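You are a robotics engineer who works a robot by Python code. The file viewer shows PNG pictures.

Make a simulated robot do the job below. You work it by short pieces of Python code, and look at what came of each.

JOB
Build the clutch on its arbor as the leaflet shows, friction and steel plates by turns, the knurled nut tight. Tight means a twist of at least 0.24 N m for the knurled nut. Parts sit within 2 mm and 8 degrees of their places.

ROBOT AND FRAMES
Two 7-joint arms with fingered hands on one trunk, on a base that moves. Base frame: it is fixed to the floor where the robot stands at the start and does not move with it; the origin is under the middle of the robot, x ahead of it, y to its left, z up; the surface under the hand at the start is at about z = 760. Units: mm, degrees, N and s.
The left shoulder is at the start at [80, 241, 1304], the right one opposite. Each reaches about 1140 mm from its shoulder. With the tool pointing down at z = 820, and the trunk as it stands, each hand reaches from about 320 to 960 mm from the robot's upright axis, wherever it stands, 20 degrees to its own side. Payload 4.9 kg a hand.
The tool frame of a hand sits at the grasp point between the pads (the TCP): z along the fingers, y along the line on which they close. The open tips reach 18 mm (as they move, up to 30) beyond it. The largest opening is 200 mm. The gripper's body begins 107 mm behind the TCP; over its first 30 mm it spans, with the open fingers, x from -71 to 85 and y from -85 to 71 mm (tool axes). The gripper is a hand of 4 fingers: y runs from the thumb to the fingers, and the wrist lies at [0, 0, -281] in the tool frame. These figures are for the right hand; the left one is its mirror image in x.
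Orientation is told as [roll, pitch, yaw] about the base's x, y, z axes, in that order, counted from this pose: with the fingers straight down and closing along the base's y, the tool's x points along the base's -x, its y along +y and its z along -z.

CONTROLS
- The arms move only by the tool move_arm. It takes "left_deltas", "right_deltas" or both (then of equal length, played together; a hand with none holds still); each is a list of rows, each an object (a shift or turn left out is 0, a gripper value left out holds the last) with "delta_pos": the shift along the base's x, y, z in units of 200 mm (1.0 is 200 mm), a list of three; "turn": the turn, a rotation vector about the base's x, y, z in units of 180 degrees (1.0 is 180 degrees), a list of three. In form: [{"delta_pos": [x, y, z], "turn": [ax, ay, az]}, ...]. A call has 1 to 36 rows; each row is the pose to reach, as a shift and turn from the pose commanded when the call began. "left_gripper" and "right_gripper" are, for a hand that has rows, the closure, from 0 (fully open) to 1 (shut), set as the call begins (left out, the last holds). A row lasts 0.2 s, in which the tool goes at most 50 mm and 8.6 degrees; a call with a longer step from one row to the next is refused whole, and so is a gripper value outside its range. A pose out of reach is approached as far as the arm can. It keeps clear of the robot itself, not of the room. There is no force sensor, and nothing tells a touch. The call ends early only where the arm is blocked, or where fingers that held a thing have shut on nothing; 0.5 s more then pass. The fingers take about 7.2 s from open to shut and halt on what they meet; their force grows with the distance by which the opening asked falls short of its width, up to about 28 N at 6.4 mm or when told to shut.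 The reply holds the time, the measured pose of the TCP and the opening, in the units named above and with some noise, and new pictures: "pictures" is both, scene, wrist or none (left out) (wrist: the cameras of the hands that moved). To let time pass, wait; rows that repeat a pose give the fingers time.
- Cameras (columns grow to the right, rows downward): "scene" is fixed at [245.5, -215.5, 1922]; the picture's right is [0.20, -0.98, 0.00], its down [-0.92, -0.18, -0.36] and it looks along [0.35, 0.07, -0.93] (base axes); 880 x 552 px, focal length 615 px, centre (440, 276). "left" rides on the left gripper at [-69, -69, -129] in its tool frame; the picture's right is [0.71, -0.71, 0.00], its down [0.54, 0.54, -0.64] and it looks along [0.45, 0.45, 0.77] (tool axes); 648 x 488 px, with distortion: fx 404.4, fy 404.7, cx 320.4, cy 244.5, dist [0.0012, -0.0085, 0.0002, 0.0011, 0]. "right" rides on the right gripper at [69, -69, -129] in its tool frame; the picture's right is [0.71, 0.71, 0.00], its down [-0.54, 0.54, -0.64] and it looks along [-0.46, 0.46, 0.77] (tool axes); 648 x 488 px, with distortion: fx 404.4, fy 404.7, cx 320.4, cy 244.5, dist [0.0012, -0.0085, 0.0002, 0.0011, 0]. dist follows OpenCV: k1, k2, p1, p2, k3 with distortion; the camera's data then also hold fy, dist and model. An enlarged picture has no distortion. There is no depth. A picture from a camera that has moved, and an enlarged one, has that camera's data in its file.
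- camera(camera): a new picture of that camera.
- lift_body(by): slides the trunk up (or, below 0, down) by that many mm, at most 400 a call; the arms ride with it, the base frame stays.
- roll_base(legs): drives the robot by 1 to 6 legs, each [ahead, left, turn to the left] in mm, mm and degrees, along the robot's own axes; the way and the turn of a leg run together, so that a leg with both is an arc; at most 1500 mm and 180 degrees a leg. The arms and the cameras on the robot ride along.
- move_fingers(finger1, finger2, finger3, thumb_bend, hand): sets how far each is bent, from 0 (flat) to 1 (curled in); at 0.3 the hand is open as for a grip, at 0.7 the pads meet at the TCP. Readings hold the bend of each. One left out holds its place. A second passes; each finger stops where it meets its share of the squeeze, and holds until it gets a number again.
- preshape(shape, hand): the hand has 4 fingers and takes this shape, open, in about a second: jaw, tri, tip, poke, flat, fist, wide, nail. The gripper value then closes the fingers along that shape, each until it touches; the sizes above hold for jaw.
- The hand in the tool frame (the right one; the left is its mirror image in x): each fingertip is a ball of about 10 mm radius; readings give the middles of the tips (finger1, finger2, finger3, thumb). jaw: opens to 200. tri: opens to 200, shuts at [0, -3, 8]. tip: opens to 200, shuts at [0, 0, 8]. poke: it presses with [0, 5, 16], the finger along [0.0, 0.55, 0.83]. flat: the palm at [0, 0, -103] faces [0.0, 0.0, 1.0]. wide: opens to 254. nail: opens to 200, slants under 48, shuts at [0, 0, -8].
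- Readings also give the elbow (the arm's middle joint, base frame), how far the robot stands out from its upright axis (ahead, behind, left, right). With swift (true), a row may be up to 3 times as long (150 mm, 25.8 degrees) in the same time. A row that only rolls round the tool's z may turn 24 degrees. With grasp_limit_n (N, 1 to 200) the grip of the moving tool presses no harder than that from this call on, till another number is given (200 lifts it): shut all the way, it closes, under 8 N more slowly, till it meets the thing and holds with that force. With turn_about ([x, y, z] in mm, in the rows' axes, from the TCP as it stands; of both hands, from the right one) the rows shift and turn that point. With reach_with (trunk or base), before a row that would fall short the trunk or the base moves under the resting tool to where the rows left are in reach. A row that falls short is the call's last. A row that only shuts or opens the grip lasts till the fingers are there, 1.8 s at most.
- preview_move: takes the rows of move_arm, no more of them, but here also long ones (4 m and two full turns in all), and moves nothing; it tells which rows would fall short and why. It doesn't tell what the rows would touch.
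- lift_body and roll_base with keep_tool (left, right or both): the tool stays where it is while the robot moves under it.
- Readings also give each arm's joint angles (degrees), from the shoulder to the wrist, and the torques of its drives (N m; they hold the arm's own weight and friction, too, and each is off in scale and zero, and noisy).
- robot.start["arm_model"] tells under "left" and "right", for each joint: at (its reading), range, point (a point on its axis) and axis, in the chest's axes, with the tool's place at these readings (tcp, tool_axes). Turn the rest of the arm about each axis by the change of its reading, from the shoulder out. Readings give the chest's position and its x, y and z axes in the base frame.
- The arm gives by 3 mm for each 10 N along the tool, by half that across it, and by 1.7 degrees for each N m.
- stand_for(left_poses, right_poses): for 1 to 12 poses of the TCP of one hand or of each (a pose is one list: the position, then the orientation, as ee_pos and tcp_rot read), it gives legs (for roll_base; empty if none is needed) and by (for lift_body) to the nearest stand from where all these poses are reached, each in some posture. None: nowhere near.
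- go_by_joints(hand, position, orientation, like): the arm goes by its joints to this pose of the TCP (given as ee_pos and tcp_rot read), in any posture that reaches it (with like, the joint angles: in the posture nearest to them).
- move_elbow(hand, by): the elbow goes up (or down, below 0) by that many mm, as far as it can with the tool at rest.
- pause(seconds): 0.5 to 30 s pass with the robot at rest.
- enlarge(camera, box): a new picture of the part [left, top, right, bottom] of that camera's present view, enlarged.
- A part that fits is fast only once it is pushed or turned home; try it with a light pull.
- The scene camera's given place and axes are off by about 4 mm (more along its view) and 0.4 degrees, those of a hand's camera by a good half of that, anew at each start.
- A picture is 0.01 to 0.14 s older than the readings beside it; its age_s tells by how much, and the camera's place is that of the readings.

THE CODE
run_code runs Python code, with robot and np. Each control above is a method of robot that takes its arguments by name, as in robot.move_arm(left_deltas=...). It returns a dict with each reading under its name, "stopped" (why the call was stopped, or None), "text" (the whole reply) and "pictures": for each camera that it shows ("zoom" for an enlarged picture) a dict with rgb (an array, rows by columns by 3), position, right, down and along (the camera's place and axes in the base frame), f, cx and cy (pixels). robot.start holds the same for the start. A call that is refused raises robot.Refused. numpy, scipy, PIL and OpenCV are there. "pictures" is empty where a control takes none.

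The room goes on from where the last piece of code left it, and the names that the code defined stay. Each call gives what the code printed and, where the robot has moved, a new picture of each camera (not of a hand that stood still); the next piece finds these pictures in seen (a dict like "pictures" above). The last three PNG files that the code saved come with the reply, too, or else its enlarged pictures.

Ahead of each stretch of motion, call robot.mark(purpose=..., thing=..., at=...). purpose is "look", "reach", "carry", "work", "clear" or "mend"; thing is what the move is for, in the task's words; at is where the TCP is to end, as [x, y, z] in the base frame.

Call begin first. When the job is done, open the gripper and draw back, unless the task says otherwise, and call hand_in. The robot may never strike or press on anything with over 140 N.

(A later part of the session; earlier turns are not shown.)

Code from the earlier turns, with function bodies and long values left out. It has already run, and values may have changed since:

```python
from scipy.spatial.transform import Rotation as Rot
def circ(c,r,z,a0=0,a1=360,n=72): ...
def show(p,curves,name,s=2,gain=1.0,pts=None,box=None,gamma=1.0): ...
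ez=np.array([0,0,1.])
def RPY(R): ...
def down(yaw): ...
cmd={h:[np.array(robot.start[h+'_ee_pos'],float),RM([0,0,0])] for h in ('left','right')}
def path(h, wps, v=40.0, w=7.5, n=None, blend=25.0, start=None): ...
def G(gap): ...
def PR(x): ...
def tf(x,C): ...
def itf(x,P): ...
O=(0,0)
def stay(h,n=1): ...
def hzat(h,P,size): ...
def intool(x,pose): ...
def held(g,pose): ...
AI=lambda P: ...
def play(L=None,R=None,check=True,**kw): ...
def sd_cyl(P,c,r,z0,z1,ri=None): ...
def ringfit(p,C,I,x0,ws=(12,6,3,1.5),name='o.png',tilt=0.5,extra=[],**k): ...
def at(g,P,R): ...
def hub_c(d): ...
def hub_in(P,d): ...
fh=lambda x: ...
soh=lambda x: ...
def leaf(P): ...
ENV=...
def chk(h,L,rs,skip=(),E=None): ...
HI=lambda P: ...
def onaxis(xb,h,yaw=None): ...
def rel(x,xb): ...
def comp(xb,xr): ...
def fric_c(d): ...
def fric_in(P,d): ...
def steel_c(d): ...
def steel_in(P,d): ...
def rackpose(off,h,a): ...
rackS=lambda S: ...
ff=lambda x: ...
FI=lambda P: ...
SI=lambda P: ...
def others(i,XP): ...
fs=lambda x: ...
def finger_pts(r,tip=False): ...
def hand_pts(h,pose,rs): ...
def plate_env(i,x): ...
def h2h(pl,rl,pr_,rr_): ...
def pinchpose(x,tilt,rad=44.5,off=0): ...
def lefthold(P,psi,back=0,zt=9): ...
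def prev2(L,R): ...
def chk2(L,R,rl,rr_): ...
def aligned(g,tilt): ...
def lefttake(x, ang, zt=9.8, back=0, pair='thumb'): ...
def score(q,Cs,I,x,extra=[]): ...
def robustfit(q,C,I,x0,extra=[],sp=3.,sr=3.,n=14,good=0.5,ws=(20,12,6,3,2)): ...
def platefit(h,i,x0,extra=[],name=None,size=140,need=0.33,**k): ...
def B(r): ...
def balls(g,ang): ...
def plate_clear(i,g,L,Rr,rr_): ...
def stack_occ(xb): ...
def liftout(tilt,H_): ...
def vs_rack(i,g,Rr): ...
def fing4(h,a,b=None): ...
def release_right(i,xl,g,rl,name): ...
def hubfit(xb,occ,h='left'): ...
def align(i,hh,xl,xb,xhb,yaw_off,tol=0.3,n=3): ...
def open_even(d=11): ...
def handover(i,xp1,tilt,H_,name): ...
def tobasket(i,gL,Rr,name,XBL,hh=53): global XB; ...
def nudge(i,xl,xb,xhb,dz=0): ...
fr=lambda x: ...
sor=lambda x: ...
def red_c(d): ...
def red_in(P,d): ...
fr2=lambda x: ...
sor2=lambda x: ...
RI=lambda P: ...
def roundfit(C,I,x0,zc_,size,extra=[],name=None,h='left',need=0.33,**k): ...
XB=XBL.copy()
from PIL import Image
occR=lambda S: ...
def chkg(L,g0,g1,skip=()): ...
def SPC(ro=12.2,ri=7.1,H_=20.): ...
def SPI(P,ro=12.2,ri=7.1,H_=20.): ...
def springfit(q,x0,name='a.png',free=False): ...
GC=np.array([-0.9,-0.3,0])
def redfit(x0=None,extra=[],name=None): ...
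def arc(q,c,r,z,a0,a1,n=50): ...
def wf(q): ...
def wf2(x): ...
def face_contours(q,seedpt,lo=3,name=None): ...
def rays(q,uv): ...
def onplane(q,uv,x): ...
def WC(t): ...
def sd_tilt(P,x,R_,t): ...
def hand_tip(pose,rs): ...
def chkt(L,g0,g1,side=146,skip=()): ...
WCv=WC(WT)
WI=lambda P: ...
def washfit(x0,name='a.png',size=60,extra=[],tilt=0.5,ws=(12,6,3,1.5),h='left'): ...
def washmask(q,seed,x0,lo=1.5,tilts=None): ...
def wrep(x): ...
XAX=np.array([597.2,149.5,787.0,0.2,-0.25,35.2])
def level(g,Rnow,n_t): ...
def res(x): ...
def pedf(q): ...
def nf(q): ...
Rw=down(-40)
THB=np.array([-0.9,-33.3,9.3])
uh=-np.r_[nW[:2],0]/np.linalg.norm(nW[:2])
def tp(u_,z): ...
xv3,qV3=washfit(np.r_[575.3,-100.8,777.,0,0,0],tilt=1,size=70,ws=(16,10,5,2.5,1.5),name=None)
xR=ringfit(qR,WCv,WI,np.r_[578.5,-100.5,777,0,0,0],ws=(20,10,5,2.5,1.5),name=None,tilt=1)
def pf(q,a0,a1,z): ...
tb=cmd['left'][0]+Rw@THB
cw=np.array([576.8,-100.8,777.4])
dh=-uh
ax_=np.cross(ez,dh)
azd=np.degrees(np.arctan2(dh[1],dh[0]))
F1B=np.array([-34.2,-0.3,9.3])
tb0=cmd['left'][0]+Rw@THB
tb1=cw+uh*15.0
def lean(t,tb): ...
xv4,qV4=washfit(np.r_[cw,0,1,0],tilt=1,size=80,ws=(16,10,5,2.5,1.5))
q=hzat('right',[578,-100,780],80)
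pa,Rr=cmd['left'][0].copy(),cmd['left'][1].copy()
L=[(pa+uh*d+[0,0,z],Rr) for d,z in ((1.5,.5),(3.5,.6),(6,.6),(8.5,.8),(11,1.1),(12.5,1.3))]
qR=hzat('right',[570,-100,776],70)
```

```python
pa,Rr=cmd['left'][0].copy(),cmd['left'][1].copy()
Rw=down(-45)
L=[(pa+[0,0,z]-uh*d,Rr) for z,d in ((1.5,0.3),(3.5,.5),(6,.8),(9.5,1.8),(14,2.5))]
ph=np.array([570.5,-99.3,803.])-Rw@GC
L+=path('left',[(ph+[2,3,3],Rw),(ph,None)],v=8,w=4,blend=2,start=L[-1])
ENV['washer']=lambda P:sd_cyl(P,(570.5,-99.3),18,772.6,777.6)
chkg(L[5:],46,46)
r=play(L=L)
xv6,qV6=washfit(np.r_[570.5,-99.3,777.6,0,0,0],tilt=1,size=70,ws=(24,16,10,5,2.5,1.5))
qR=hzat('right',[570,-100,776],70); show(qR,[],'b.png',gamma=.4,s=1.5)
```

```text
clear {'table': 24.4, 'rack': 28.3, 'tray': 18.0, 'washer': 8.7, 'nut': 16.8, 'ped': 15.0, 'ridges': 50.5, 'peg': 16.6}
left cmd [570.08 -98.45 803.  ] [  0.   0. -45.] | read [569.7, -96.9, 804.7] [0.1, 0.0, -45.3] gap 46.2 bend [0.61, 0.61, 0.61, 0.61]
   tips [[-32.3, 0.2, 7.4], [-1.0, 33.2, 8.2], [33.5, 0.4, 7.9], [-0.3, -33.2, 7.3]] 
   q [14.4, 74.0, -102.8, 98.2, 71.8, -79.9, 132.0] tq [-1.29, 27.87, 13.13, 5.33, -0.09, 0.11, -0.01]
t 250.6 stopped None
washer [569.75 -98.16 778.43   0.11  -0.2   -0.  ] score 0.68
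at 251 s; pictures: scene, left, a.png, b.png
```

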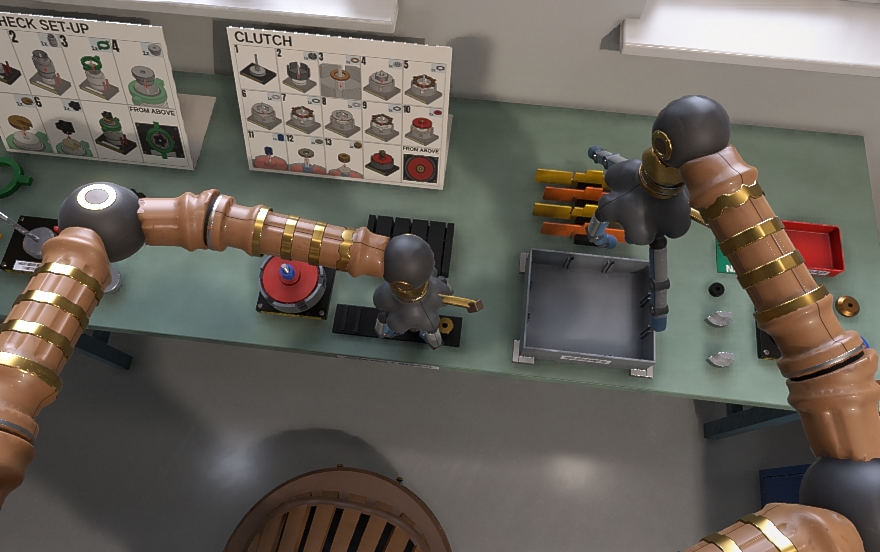

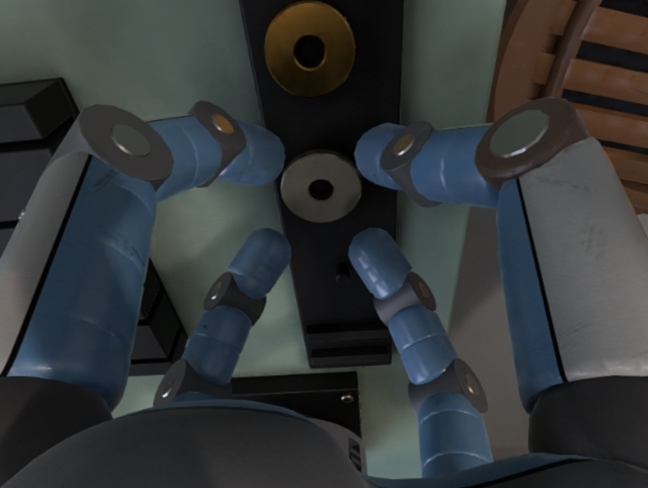

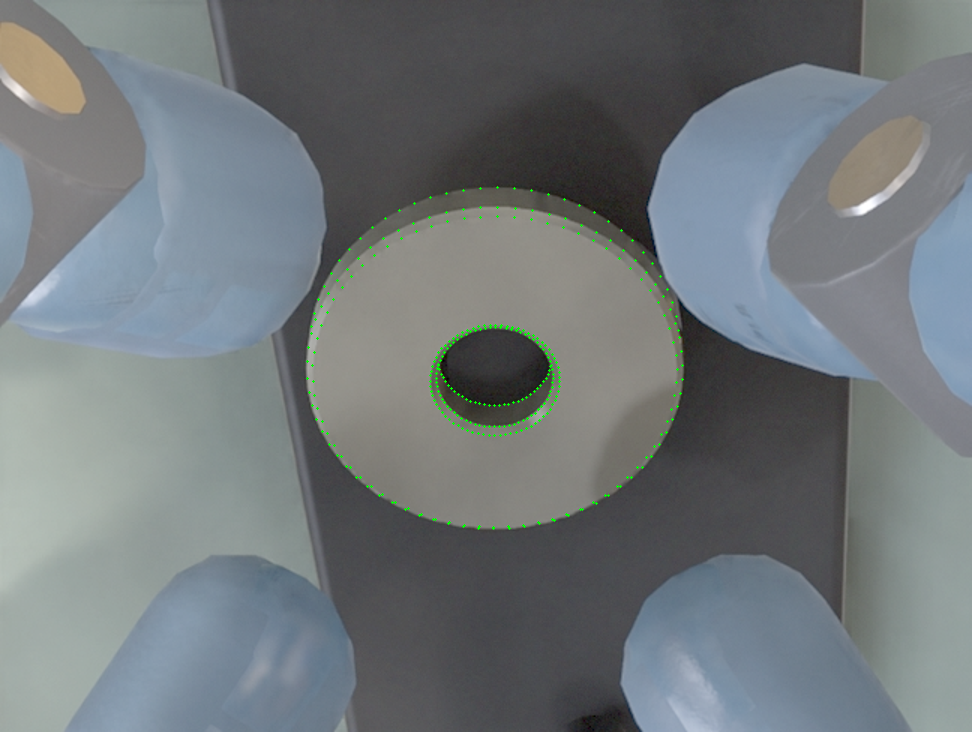

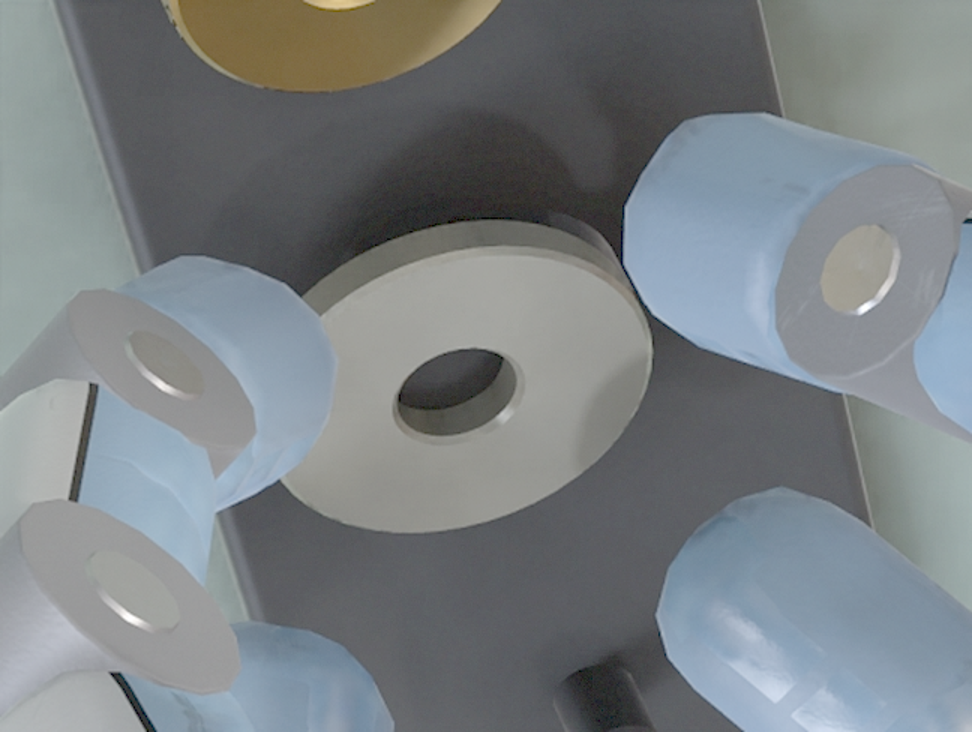

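```python
qN5=hzat('left',[574,-156.5,778],55)
pg=np.r_[xv6[0]+.4,xv6[1]-.2,786.7]-Rw@GC
robot.mark(purpose='reach',thing='washer',at=[float(v) for v in pg])
L=[(pg+[0,0,d],Rw) for d in (12,6.5,2.5,0.6,0)]
ENV['washer']=lambda P:sd_cyl(P,(570.1,-98.4),18,772.6,777.6); chkg(L,46,46)
r=play(L=L)
xv7,qV7=washfit(xv6,tilt=1,size=70,ws=(16,10,5,2.5,1.5))
print(intool(xv7,cmd['left'])[0])
```

```text
clear {'table': 8.1, 'rack': 44.0, 'tray': 1.7, 'washer': 3.6, 'nut': 11.7, 'ped': 6.5, 'ridges': 53.6, 'peg': 18.1}
left cmd [569.73 -97.51 786.7 ] [  0.   0. -45.] | read [568.9, -95.0, 788.2] [0.1, 0.0, -45.3] gap 46.2 bend [0.61, 0.61, 0.61, 0.61]
   tips [[-32.3, 0.2, 7.4], [-1.0, 33.2, 8.2], [33.5, 0.4, 7.9], [-0.3, -33.2, 7.3]] 
   q [14.4, 72.8, -103.6, 97.3, 70.5, -79.2, 131.5] tq [-1.92, 27.92, 13.04, 5.92, -0.14, 0.1, 0.03]
t 251.9 stopped None
washer [569.92 -99.   778.13   0.19  -0.24  -0.  ] score 0.7
[-1.2  -0.92  8.57]
at 252 s; pictures: scene, left, a.png
```

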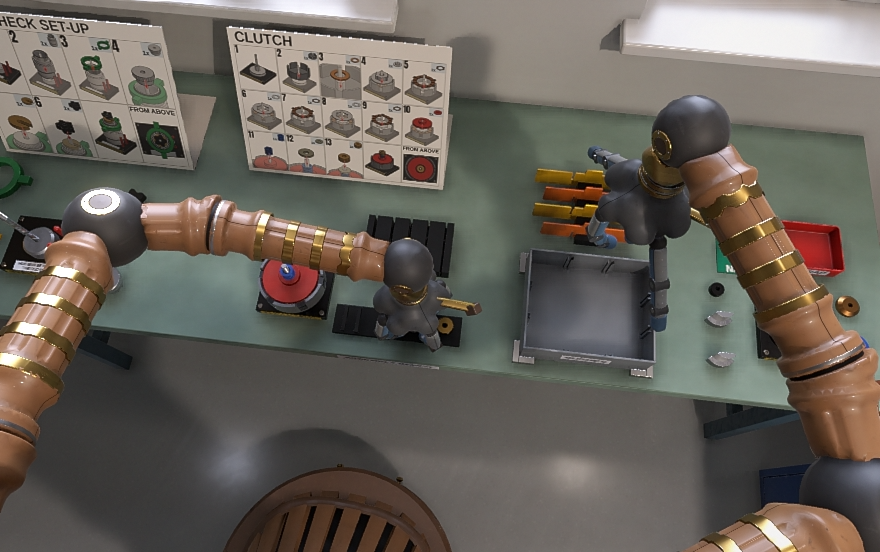

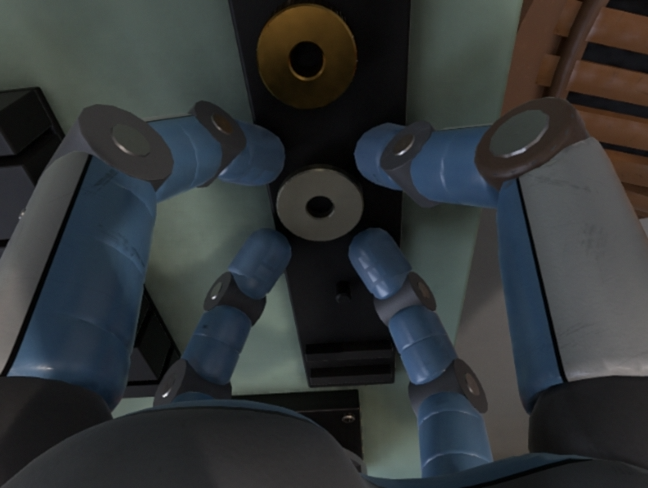

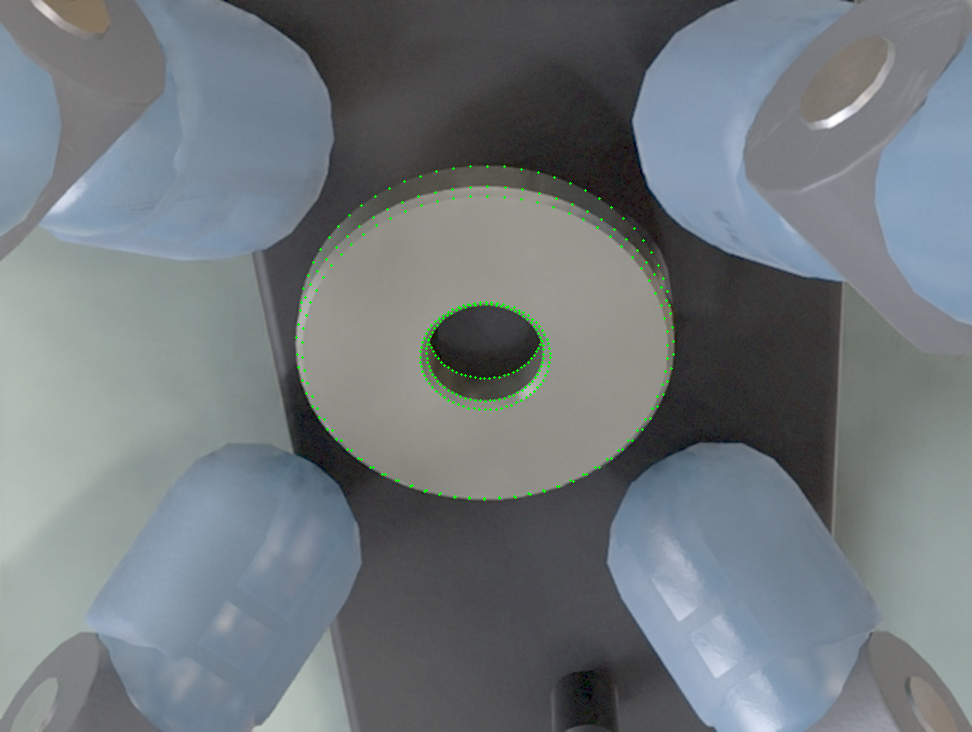

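```python
pg2=cmd['left'][0]+[0,-0.5,-0.4]
r=play(L=[(pg2,Rw)]*4,lg=G(27),grasp_limit_n=10)
xv8,qV8=washfit(xv7,tilt=1,size=70,ws=(16,10,5,2.5,1.5),name='b.png'); g=intool(xv8,cmd['left']); print(g[0])
assert g[0][2]<9.6 and max(abs(xv8[3]),abs(xv8[4]))<6
robot.mark(purpose='carry',thing='washer',at=[597.,149.5,869.])
r=play(L=[(pg2+[0,0,d],Rw) for d in (2,5.5,8)])
xv9,qV9=washfit(held(g,cmd['left']),tilt=1,size=70,ws=(16,10,5,2.5,1.5)); gW=intool(xv9,cmd['left']); print(gW[0])
```

```text
left cmd [569.73 -98.01 786.3 ] [  0.   0. -45.] | read [568.4, -96.4, 788.5] [0.1, 0.0, -45.3] gap 32.5 bend [0.64, 0.64, 0.64, 0.63]
   tips [[-24.9, 0.1, 6.9], [0.0, 24.6, 7.6], [25.3, -0.4, 7.7], [-0.2, -23.5, 7.1]] 
   q [14.3, 72.7, -103.5, 97.2, 70.5, -79.2, 131.5] tq [-1.68, 28.35, 13.87, 5.71, -0.06, 0.06, -0.02]
t 253.6 stopped None
washer [570.29 -98.57 778.63   0.16  -0.72  -0.  ] score 0.55
[-0.79  0.    7.67]
left cmd [569.73 -98.01 794.3 ] [  0.   0. -45.] | read [567.9, -96.6, 796.6] [0.1, 0.0, -45.3] gap 32.5 bend [0.64, 0.64, 0.64, 0.63]
   tips [[-24.9, 0.1, 6.9], [0.0, 24.6, 7.6], [25.3, -0.4, 7.7], [-0.2, -23.5, 7.1]] 
   q [14.3, 73.5, -103.4, 97.8, 71.2, -79.3, 131.9] tq [-2.04, 27.64, 13.62, 4.83, -0.03, 0.03, 0.06]
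t 254.5 stopped None
washer [570.28 -98.56 786.63   0.17  -0.9   -0.  ] score 0.5
[-0.79  0.    7.67]
at 255 s; pictures: scene, left, b.png, a.png
```

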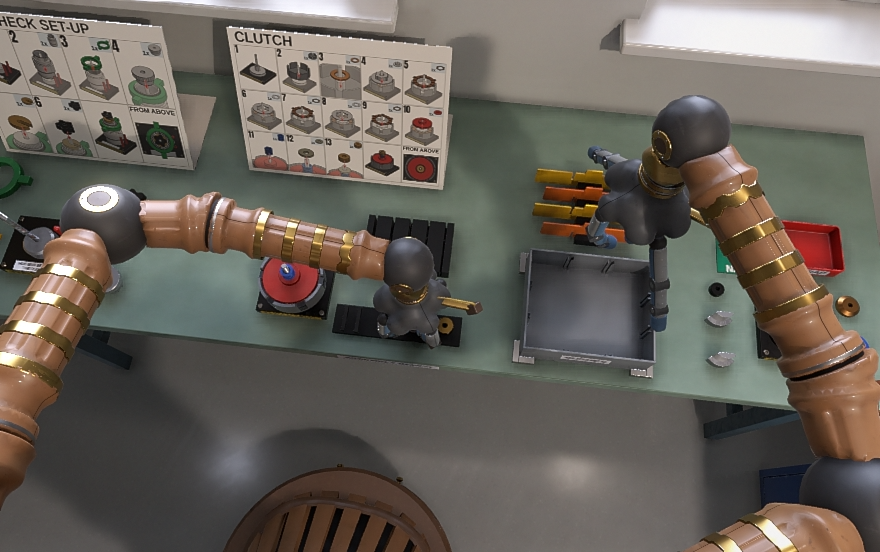

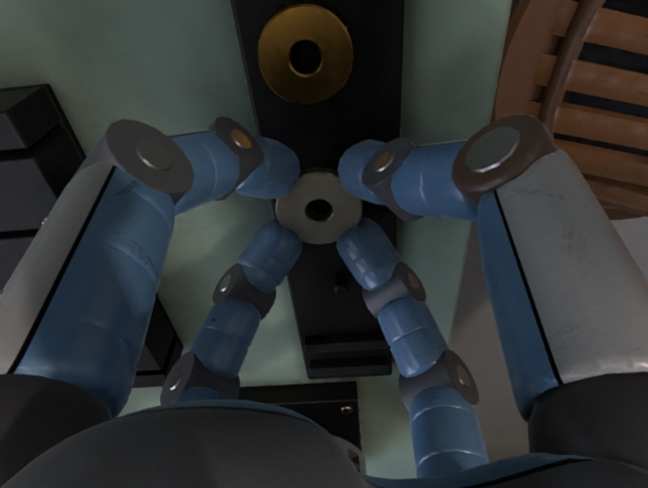

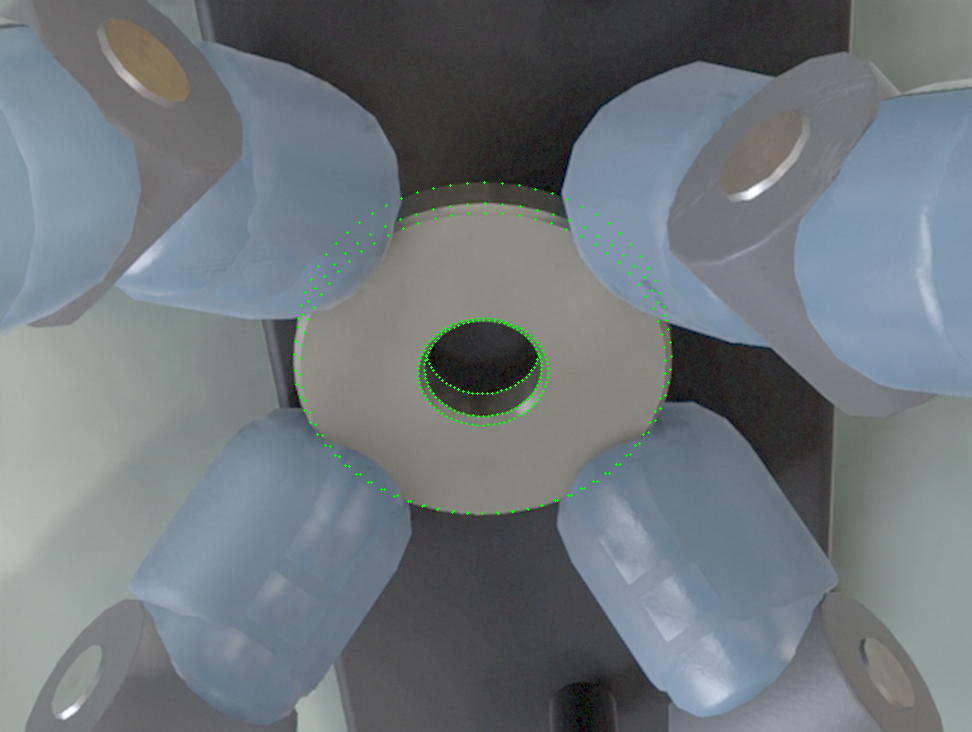

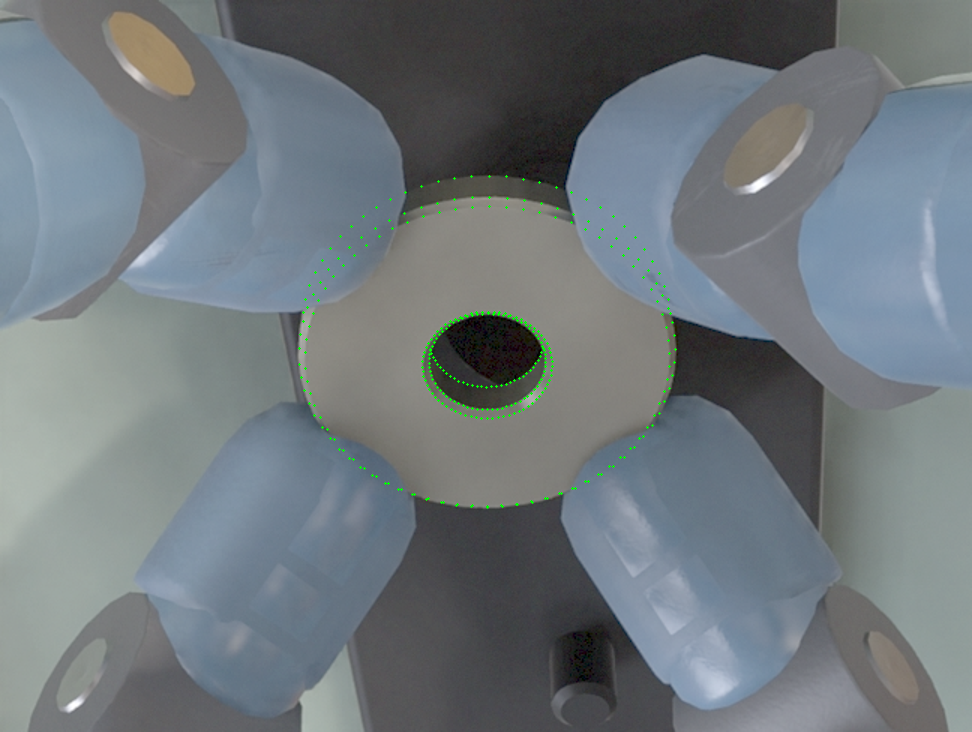

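```python
def smooth(h,wps,n,blend=25.):
    D=path(h,wps,v=1.,w=0.25,blend=blend); D=[tuple(cmd[h])]+D
    t=np.arange(1,n+1)/n; s=t-np.sin(2*np.pi*t)/(2*np.pi)*0.85
    return [D[int(round(v*(len(D)-1)))] for v in s]
pa=cmd['left'][0].copy()
Rwl=level(gW,cmd['left'][1],PR(XAX)[:,2]); pt,_=at(gW,onaxis(XAX,101.)[:3],Rwl); print(pt,RPY(Rwl))
L=smooth('left',[(pa+[3,10,50],None),(np.array([590,60,912.]),Rwl),(pt+[0,0,16],None),(pt,None)],22,blend=12)
c=chkg(L,33,33,skip=('washer',)); assert c>5
print(np.array([itf(XAX,held(gW,q)[:3]) for q in L])[-7:])
r=play(L=L)
xw9,qW9=washfit(held(gW,cmd['left']),tilt=2,size=70); print(intool(xw9,cmd['left'])[0])
x=redfit(extra=[lambda S:WI(itf(xw9,S))],name='b.png'); xr15=x
print('washer rel plate',rel(xw9,x),'offset',xw9[:3]-onaxis(x,xw9[2]-x[2])[:3])
q=hzat('right',[597,149,875],80); Image.fromarray(q['rgb']).save('c.png')
```

```text
[596.29 149.7  895.67] [ -0.44   0.48 -45.  ]
clear {'basket': 49.1, 'stud': 11.7, 'table': 17.2, 'red': 39.4, 'rack': 49.7, 'tray': 10.8, 'spring': 22.3, 'nut': 15.5, 'ped': 5.6, 'peg': 23.0}
[[-17.82 -21.94 117.21]
 [ -8.34 -10.33 117.1 ]
 [ -2.94  -3.69 114.61]
 [ -0.48  -0.65 110.5 ]
 [  0.03   0.   106.35]
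 [  0.01   0.   102.35]
 [  0.    -0.   101.  ]]
left cmd [596.29 149.7  895.67] [ -0.44   0.48 -45.  ] | read [595.9, 151.8, 896.9] [-0.4, 0.6, -45.1] gap 33.2 bend [0.64, 0.64, 0.64, 0.63]
   tips [[-24.9, 0.1, 6.9], [0.0, 24.6, 7.6], [23.8, -0.5, 6.7], [-0.2, -23.5, 7.1]] 
   q [45.0, 82.7, -101.1, 114.6, 79.0, -83.3, 115.8] tq [-1.29, 25.82, 14.06, 4.98, -0.16, 0.14, 0.06]
t 259.3 stopped None
washer [596.84 148.95 888.17   0.53  -0.27   0.  ] score 0.6
[-0.98 -0.09  7.5 ]
fit [596.08 149.4  816.     0.2   -0.25   8.  ] n 199 med 0.2 
  sd [0.01 0.02 0.07 0.   0.   0.02]
washer rel plate [ 1.03 -0.35 72.17  0.32 -0.07 -8.  ] offset [ 1.07 -0.2   0.  ]
at 259 s; pictures: scene, left, a.png, b.png, c.png
```

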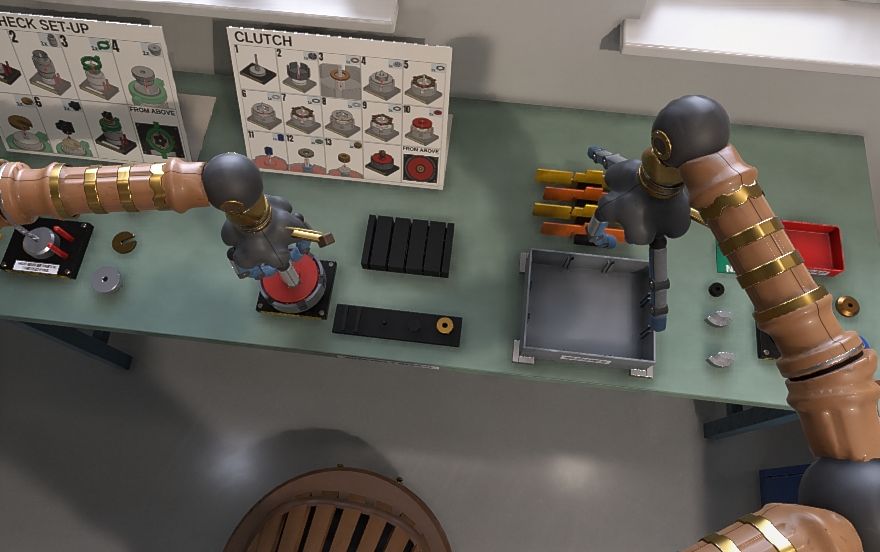

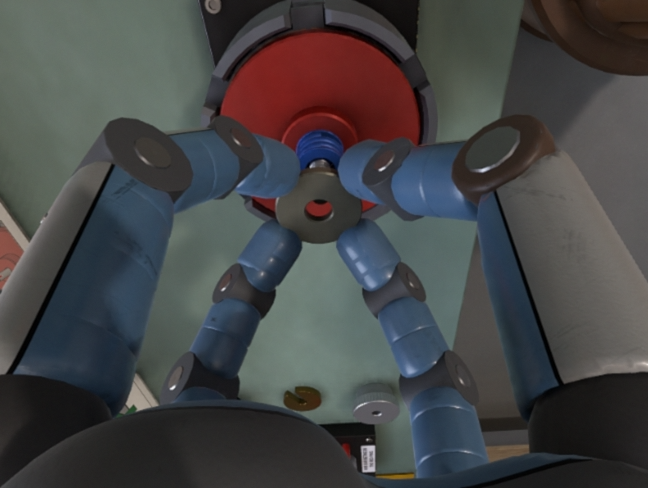

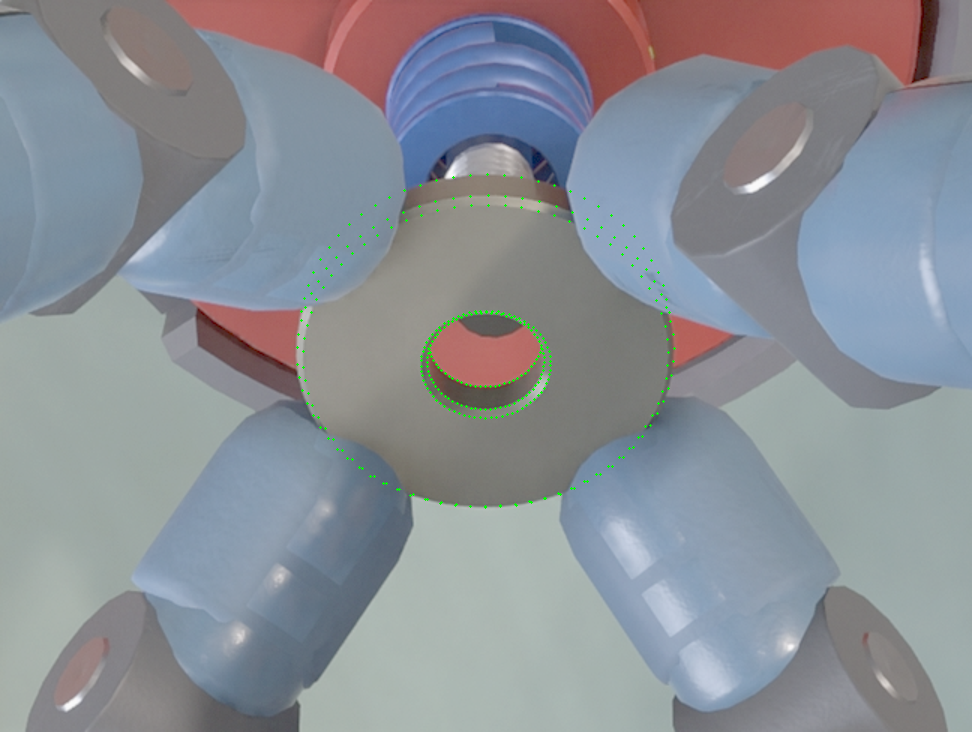

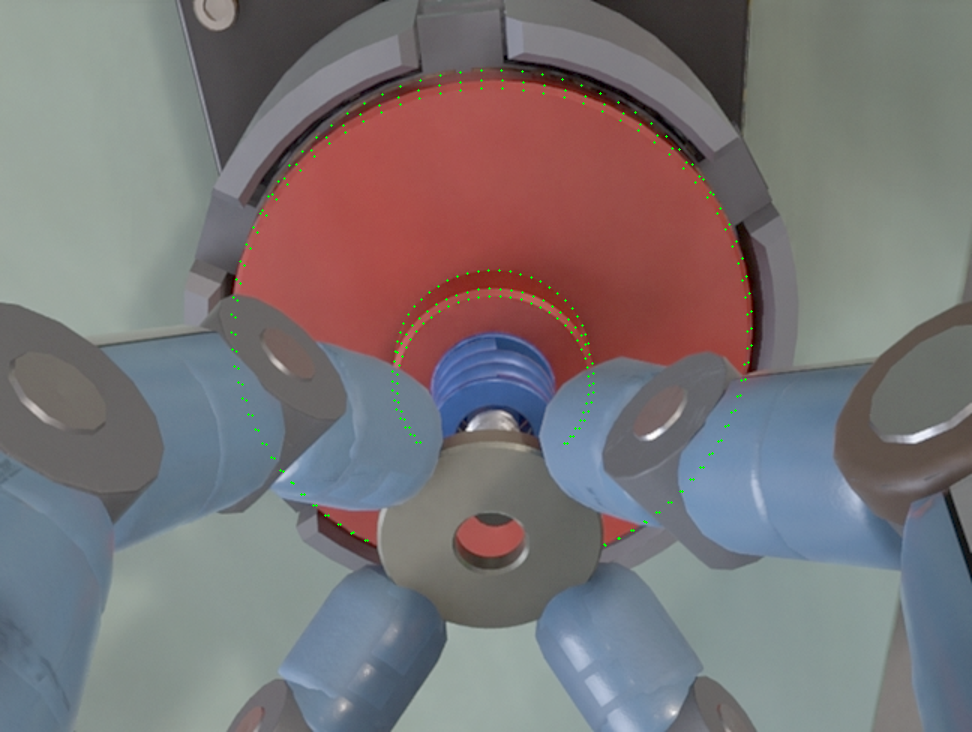

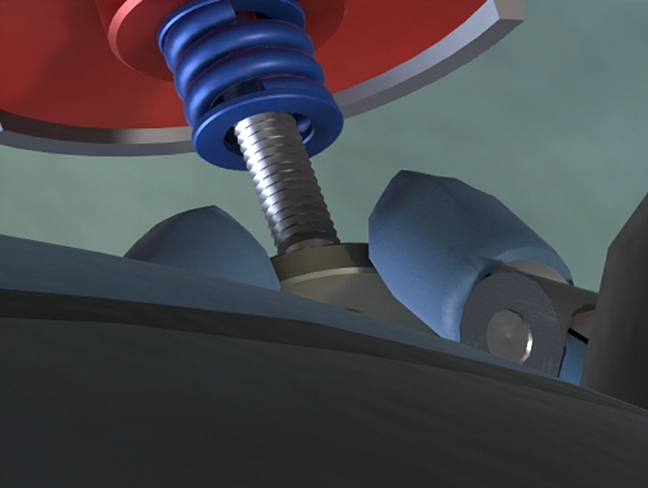

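```python
gW=intool(xw9,cmd['left']); pa,Rr=cmd['left'][0].copy(),cmd['left'][1].copy()
r=play(L=[(pa+np.array([-0.75,0,-4.6])*t,Rr) for t in (.5,.85,1)])
xw9,qW9=washfit(held(gW,cmd['left']),tilt=2,size=60,name=None); print(intool(xw9,cmd['left'])[0])
x=redfit(extra=[lambda S:WI(itf(xw9,S))]); xr15=x
print('washer rel plate',rel(xw9,x),'offset',xw9[:3]-onaxis(x,xw9[2]-x[2])[:3])
q=hzat('left',xw9[:3],32); show(q,[tf(x,circ(O,4,61)),tf(xw9,circ(O,5.6,-.6))],'a.png',gamma=.5,s=1.5)
```

```text
left cmd [595.54 149.7  891.07] [ -0.44   0.48 -45.  ] | read [593.5, 151.9, 893.0] [-0.4, 0.6, -45.1] gap 33.4 bend [0.64, 0.64, 0.64, 0.63]
   tips [[-24.9, 0.1, 6.9], [0.0, 24.6, 7.6], [23.8, -0.5, 6.7], [-0.2, -23.5, 7.1]] 
   q [45.1, 82.3, -101.5, 114.6, 78.5, -83.1, 115.9] tq [-1.99, 26.84, 13.72, 4.47, -0.04, 0.14, 0.04]
t 260.3 stopped None
washer [596.09 148.91 883.65   0.47  -0.23   0.  ] score 0.57
[-1.01 -0.11  7.41]
fit [596.84 149.4  816.09   0.2   -0.25   8.  ] n 204 med 0.2 
  sd [0.01 0.02 0.06 0.   0.   0.02]
washer rel plate [-0.49 -0.19 67.56  0.27 -0.02 -8.  ] offset [-0.46 -0.26  0.  ]
at 260 s; pictures: scene, left, a.png
```

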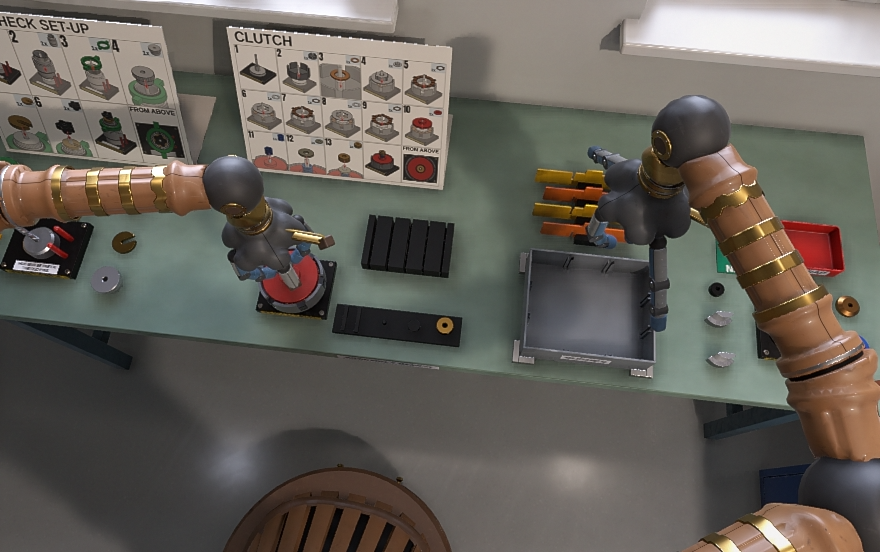

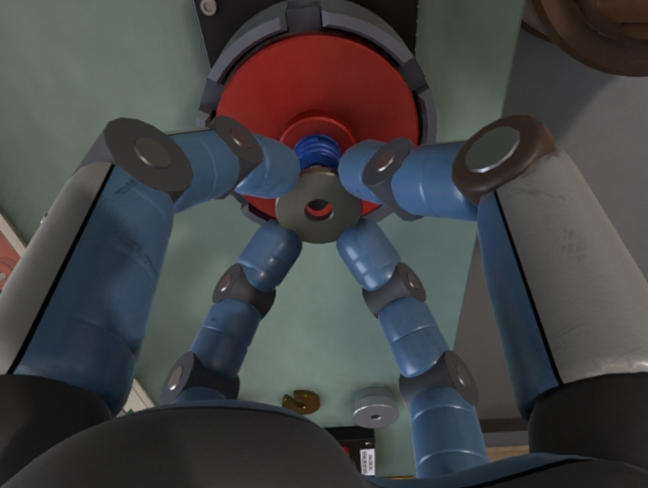

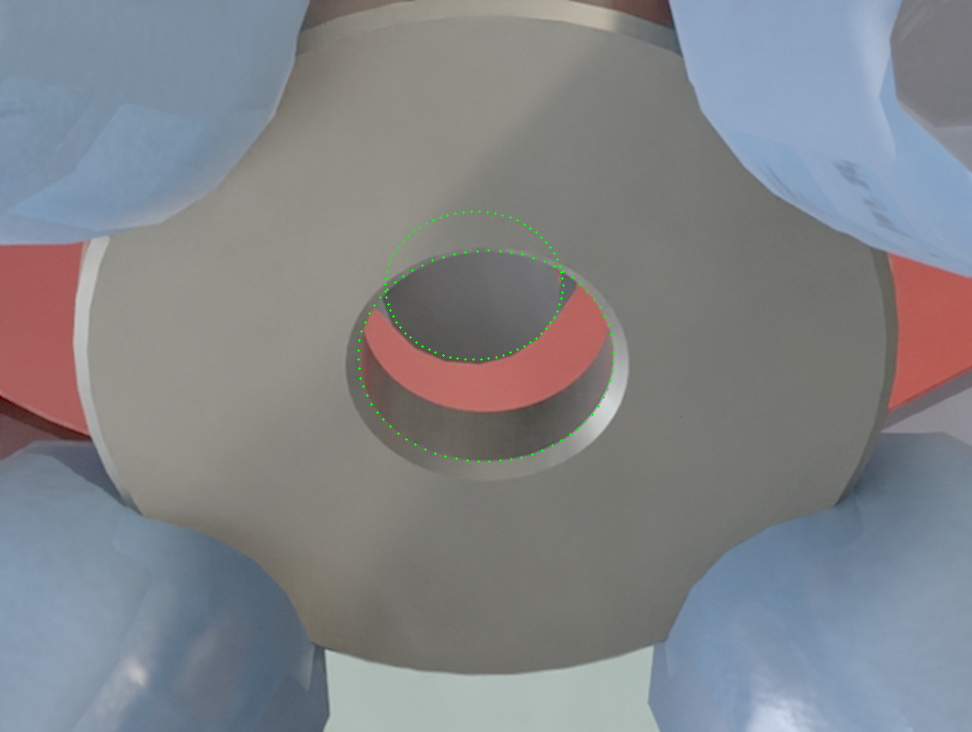

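```python
gW=intool(xw9,cmd['left']); pa=cmd['left'][0]+[0.4,0.3,0]
r=play(L=[(pa+[0,0,-d],Rr) for d in (1,2.2,3.8,6,8.5)])
xw10,q=washfit(held(gW,cmd['left']),tilt=2,size=60,name='a.png',extra=[lambda S:AI(itf(XAX,S))]); g=intool(xw10,cmd['left']); print(g[0])
x=redfit(extra=[lambda S:WI(itf(xw10,S))]); off=xw10[:3]-onaxis(x,xw10[2]-x[2])[:3]; print(rel(xw10,x),off)
assert abs(g[0][2]-gW[0][2])<0.8 and xw10[2]-x[2]<60
dz=xw10[2]-x[2]-44.3; pb=cmd['left'][0]+[0.07-off[0]*.5,0.05-(off[1]+.1)*.5,-dz]; pa=cmd['left'][0].copy()
r=play(L=[(pa+(pb-pa)*t,Rr) for t in (.15,.38,.62,.82,.95,1)])
xw11,q=washfit(held(gW,cmd['left']),tilt=2,size=60,name='b.png',extra=[lambda S:AI(itf(XAX,S))]); g=intool(xw11,cmd['left']); print(g[0])
x=redfit(extra=[lambda S:WI(itf(xw11,S))]); print(rel(xw11,x))
q=hzat('right',[597,149,855],80); Image.fromarray(q['rgb']).save('c.png')
```

```text
left cmd [595.94 150.   882.57] [ -0.44   0.48 -45.  ] | read [594.0, 151.6, 883.9] [-0.3, 0.6, -45.1] gap 32.9 bend [0.64, 0.64, 0.64, 0.63]
   tips [[-25.0, 1.1, 7.4], [0.0, 24.6, 7.6], [25.0, -0.2, 7.5], [-0.2, -23.5, 7.1]] 
   q [45.1, 81.7, -102.1, 114.2, 77.7, -82.8, 115.7] tq [-1.99, 25.9, 13.66, 4.51, -0.07, 0.13, 0.05]
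t 261.6 stopped None
washer [596.63 149.67 874.91  -0.06   0.85   0.  ] score 0.55
[-0.78  0.32  7.66]
fit [596.57 149.   815.73   0.2   -0.25   8.  ] n 193 med 0.19 
  sd [0.01 0.02 0.06 0.   0.   0.01]
[ 0.44  0.83 59.17 -0.1   1.13 -8.  ] [0.32 0.88 0.  ]
left cmd [595.85 149.56 867.69] [ -0.44   0.48 -45.  ] | read [593.9, 152.3, 869.6] [-0.4, 0.6, -45.1] gap 33.3 bend [0.64, 0.64, 0.64, 0.63]
   tips [[-24.1, 0.5, 7.2], [0.0, 24.6, 7.6], [25.0, -0.2, 7.5], [-0.2, -23.5, 7.1]] 
   q [45.0, 80.5, -103.2, 113.6, 76.3, -82.2, 115.6] tq [-1.86, 26.18, 13.38, 4.8, -0.14, 0.09, 0.0]
t 263.0 stopped None
washer [596.55 149.08 860.13   0.17   0.59   0.  ] score 0.44
[-0.9   0.21  7.56]
fit [597.03 149.46 816.07   0.2   -0.25   8.  ] n 177 med 0.22 
  sd [0.02 0.02 0.06 0.   0.   0.02]
[-0.32 -0.19 44.06  0.09  0.83 -8.  ]
at 263 s; pictures: scene, left, a.png, b.png, c.png
```

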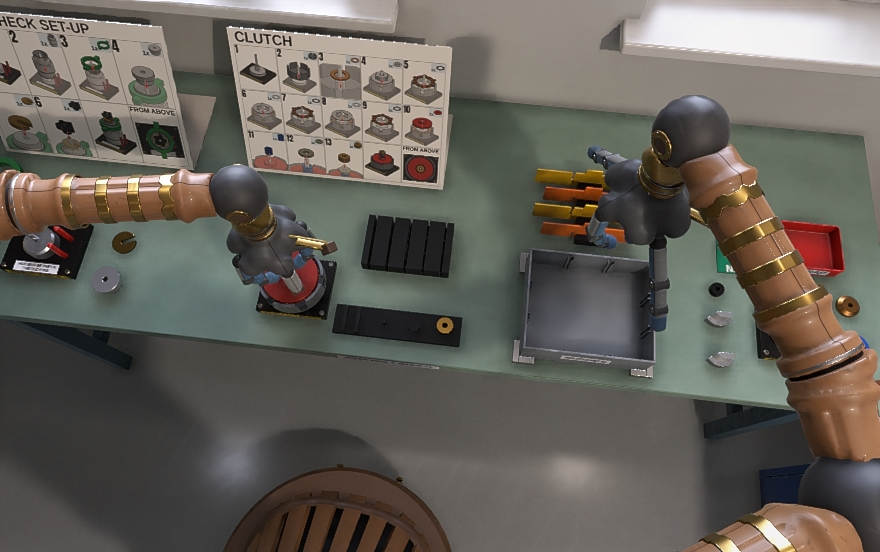

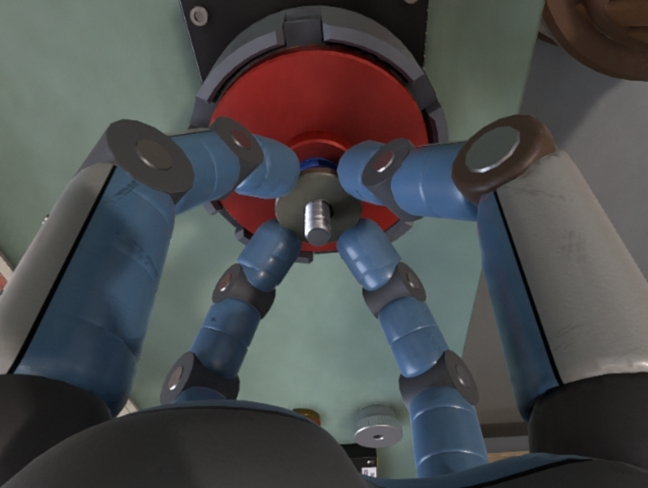

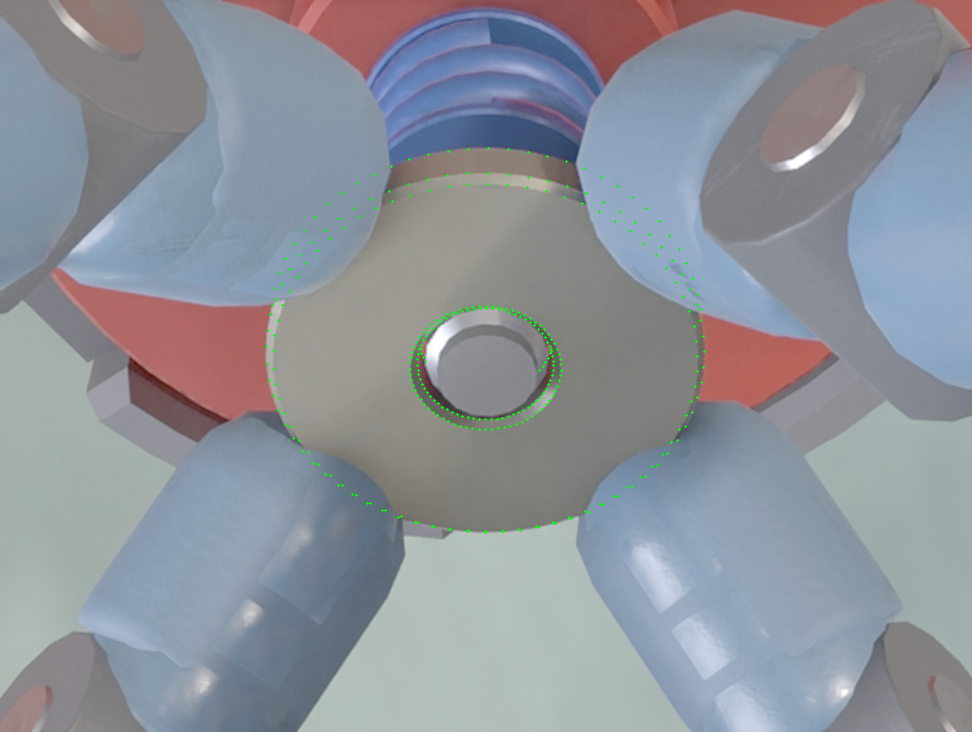

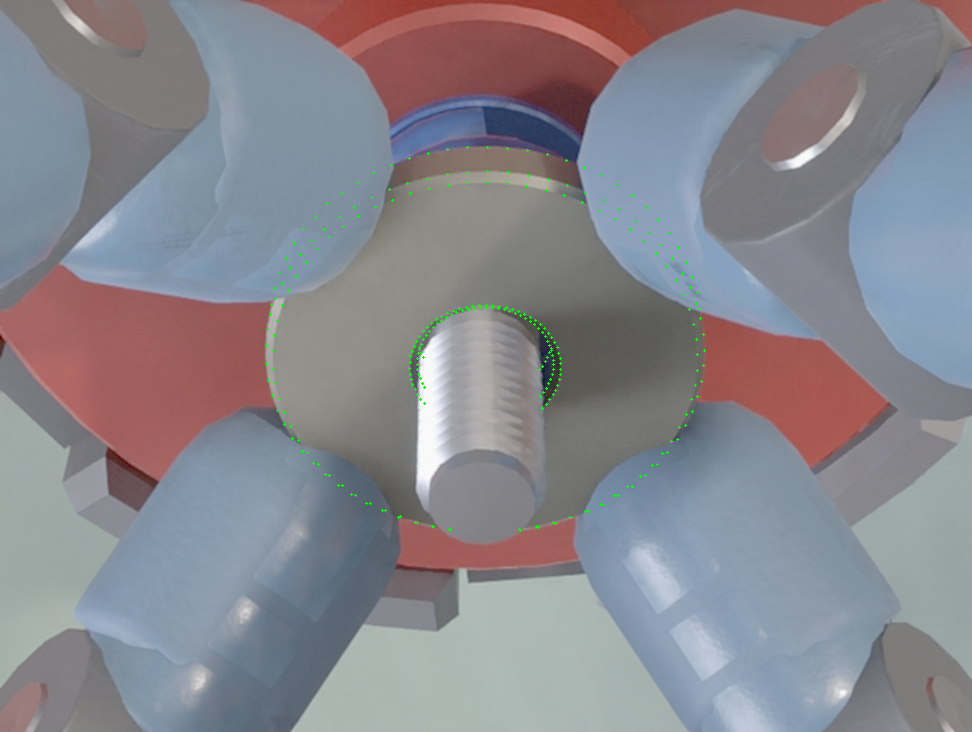

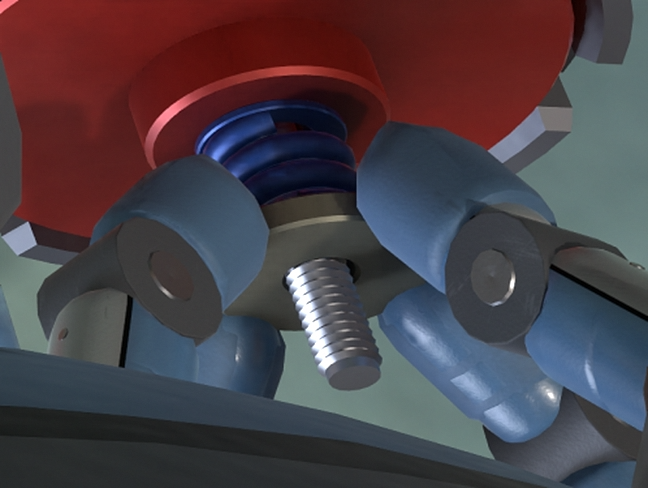

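```python
robot.mark(purpose='clear',thing='washer',at=[596.,149.6,912.])
r=play(L=stay('left',1),lg=G(46))
stud=lambda S:AI(itf(XAX,S))
xw12,q=washfit(xw11,tilt=2,size=60,name='b.png',extra=[stud])
x=redfit(extra=[lambda S:WI(itf(xw12,S))]); print('washer rel',rel(xw12,x))
ENV['washer']=lambda P:sd_cyl(P,XB,18.5,855,860.5)
Rn=down(-45)
L=path('left',[(np.array([596,149.6,915.]),Rn),(np.array([586,40,918.]),None),(np.array([573.7,-155.6,865.]),None),(np.array([573.7,-155.6,808.]),None)],v=32,blend=14)
c=chkg(L,46,46); assert c>2.5
robot.mark(purpose='reach',thing='knurled nut',at=[573.7,-155.6,786.])
r=play(L=L)
qN6=hzat('left',[574,-156.5,775],55); show(qN6,[],'a.png',gamma=.45,s=1.5)
```

```text
left cmd [595.85 149.56 867.69] [ -0.44   0.48 -45.  ] | read [593.9, 152.3, 870.0] [-0.4, 0.6, -45.1] gap 47.0 bend [0.61, 0.61, 0.61, 0.6]
   tips [[-32.8, -0.5, 8.3], [0.1, 32.1, 8.2], [31.8, -0.4, 8.5], [0.1, -32.1, 7.3]] 
   q [45.0, 80.6, -103.2, 113.6, 76.3, -82.2, 115.6] tq [-1.99, 25.66, 13.52, 4.51, -0.01, 0.08, 0.09]
t 264.2 stopped None
washer [596.35 148.96 859.76   0.27  -0.23   0.  ] score 0.68
fit [596.94 149.42 815.66   0.2   -0.25   8.  ] n 199 med 0.2 
  sd [0.02 0.02 0.05 0.   0.   0.01]
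washer rel [-0.44 -0.25 44.09  0.08  0.01 -8.  ]
clear {'basket': 36.2, 'stud': 16.7, 'table': 29.4, 'red': 28.4, 'rack': 49.8, 'tray': 23.0, 'spring': 15.6, 'washer': 8.1, 'nut': 14.2, 'ped': 24.3}
left cmd [ 573.7 -155.6  808. ] [  0.   0. -45.] | read [570.0, -155.3, 809.4] [-0.3, 0.0, -45.2] gap 47.1 bend [0.61, 0.61, 0.61, 0.6]
   tips [[-32.8, 0.0, 7.9], [0.1, 32.1, 8.2], [33.3, 0.0, 8.0], [0.1, -32.1, 7.3]] 
   q [7.0, 73.9, -100.3, 91.8, 73.2, -80.3, 132.5] tq [-1.14, 29.79, 12.87, 5.14, -0.12, 0.16, 0.06]
t 267.6 stopped None
at 268 s; pictures: scene, left, b.png, a.png
```

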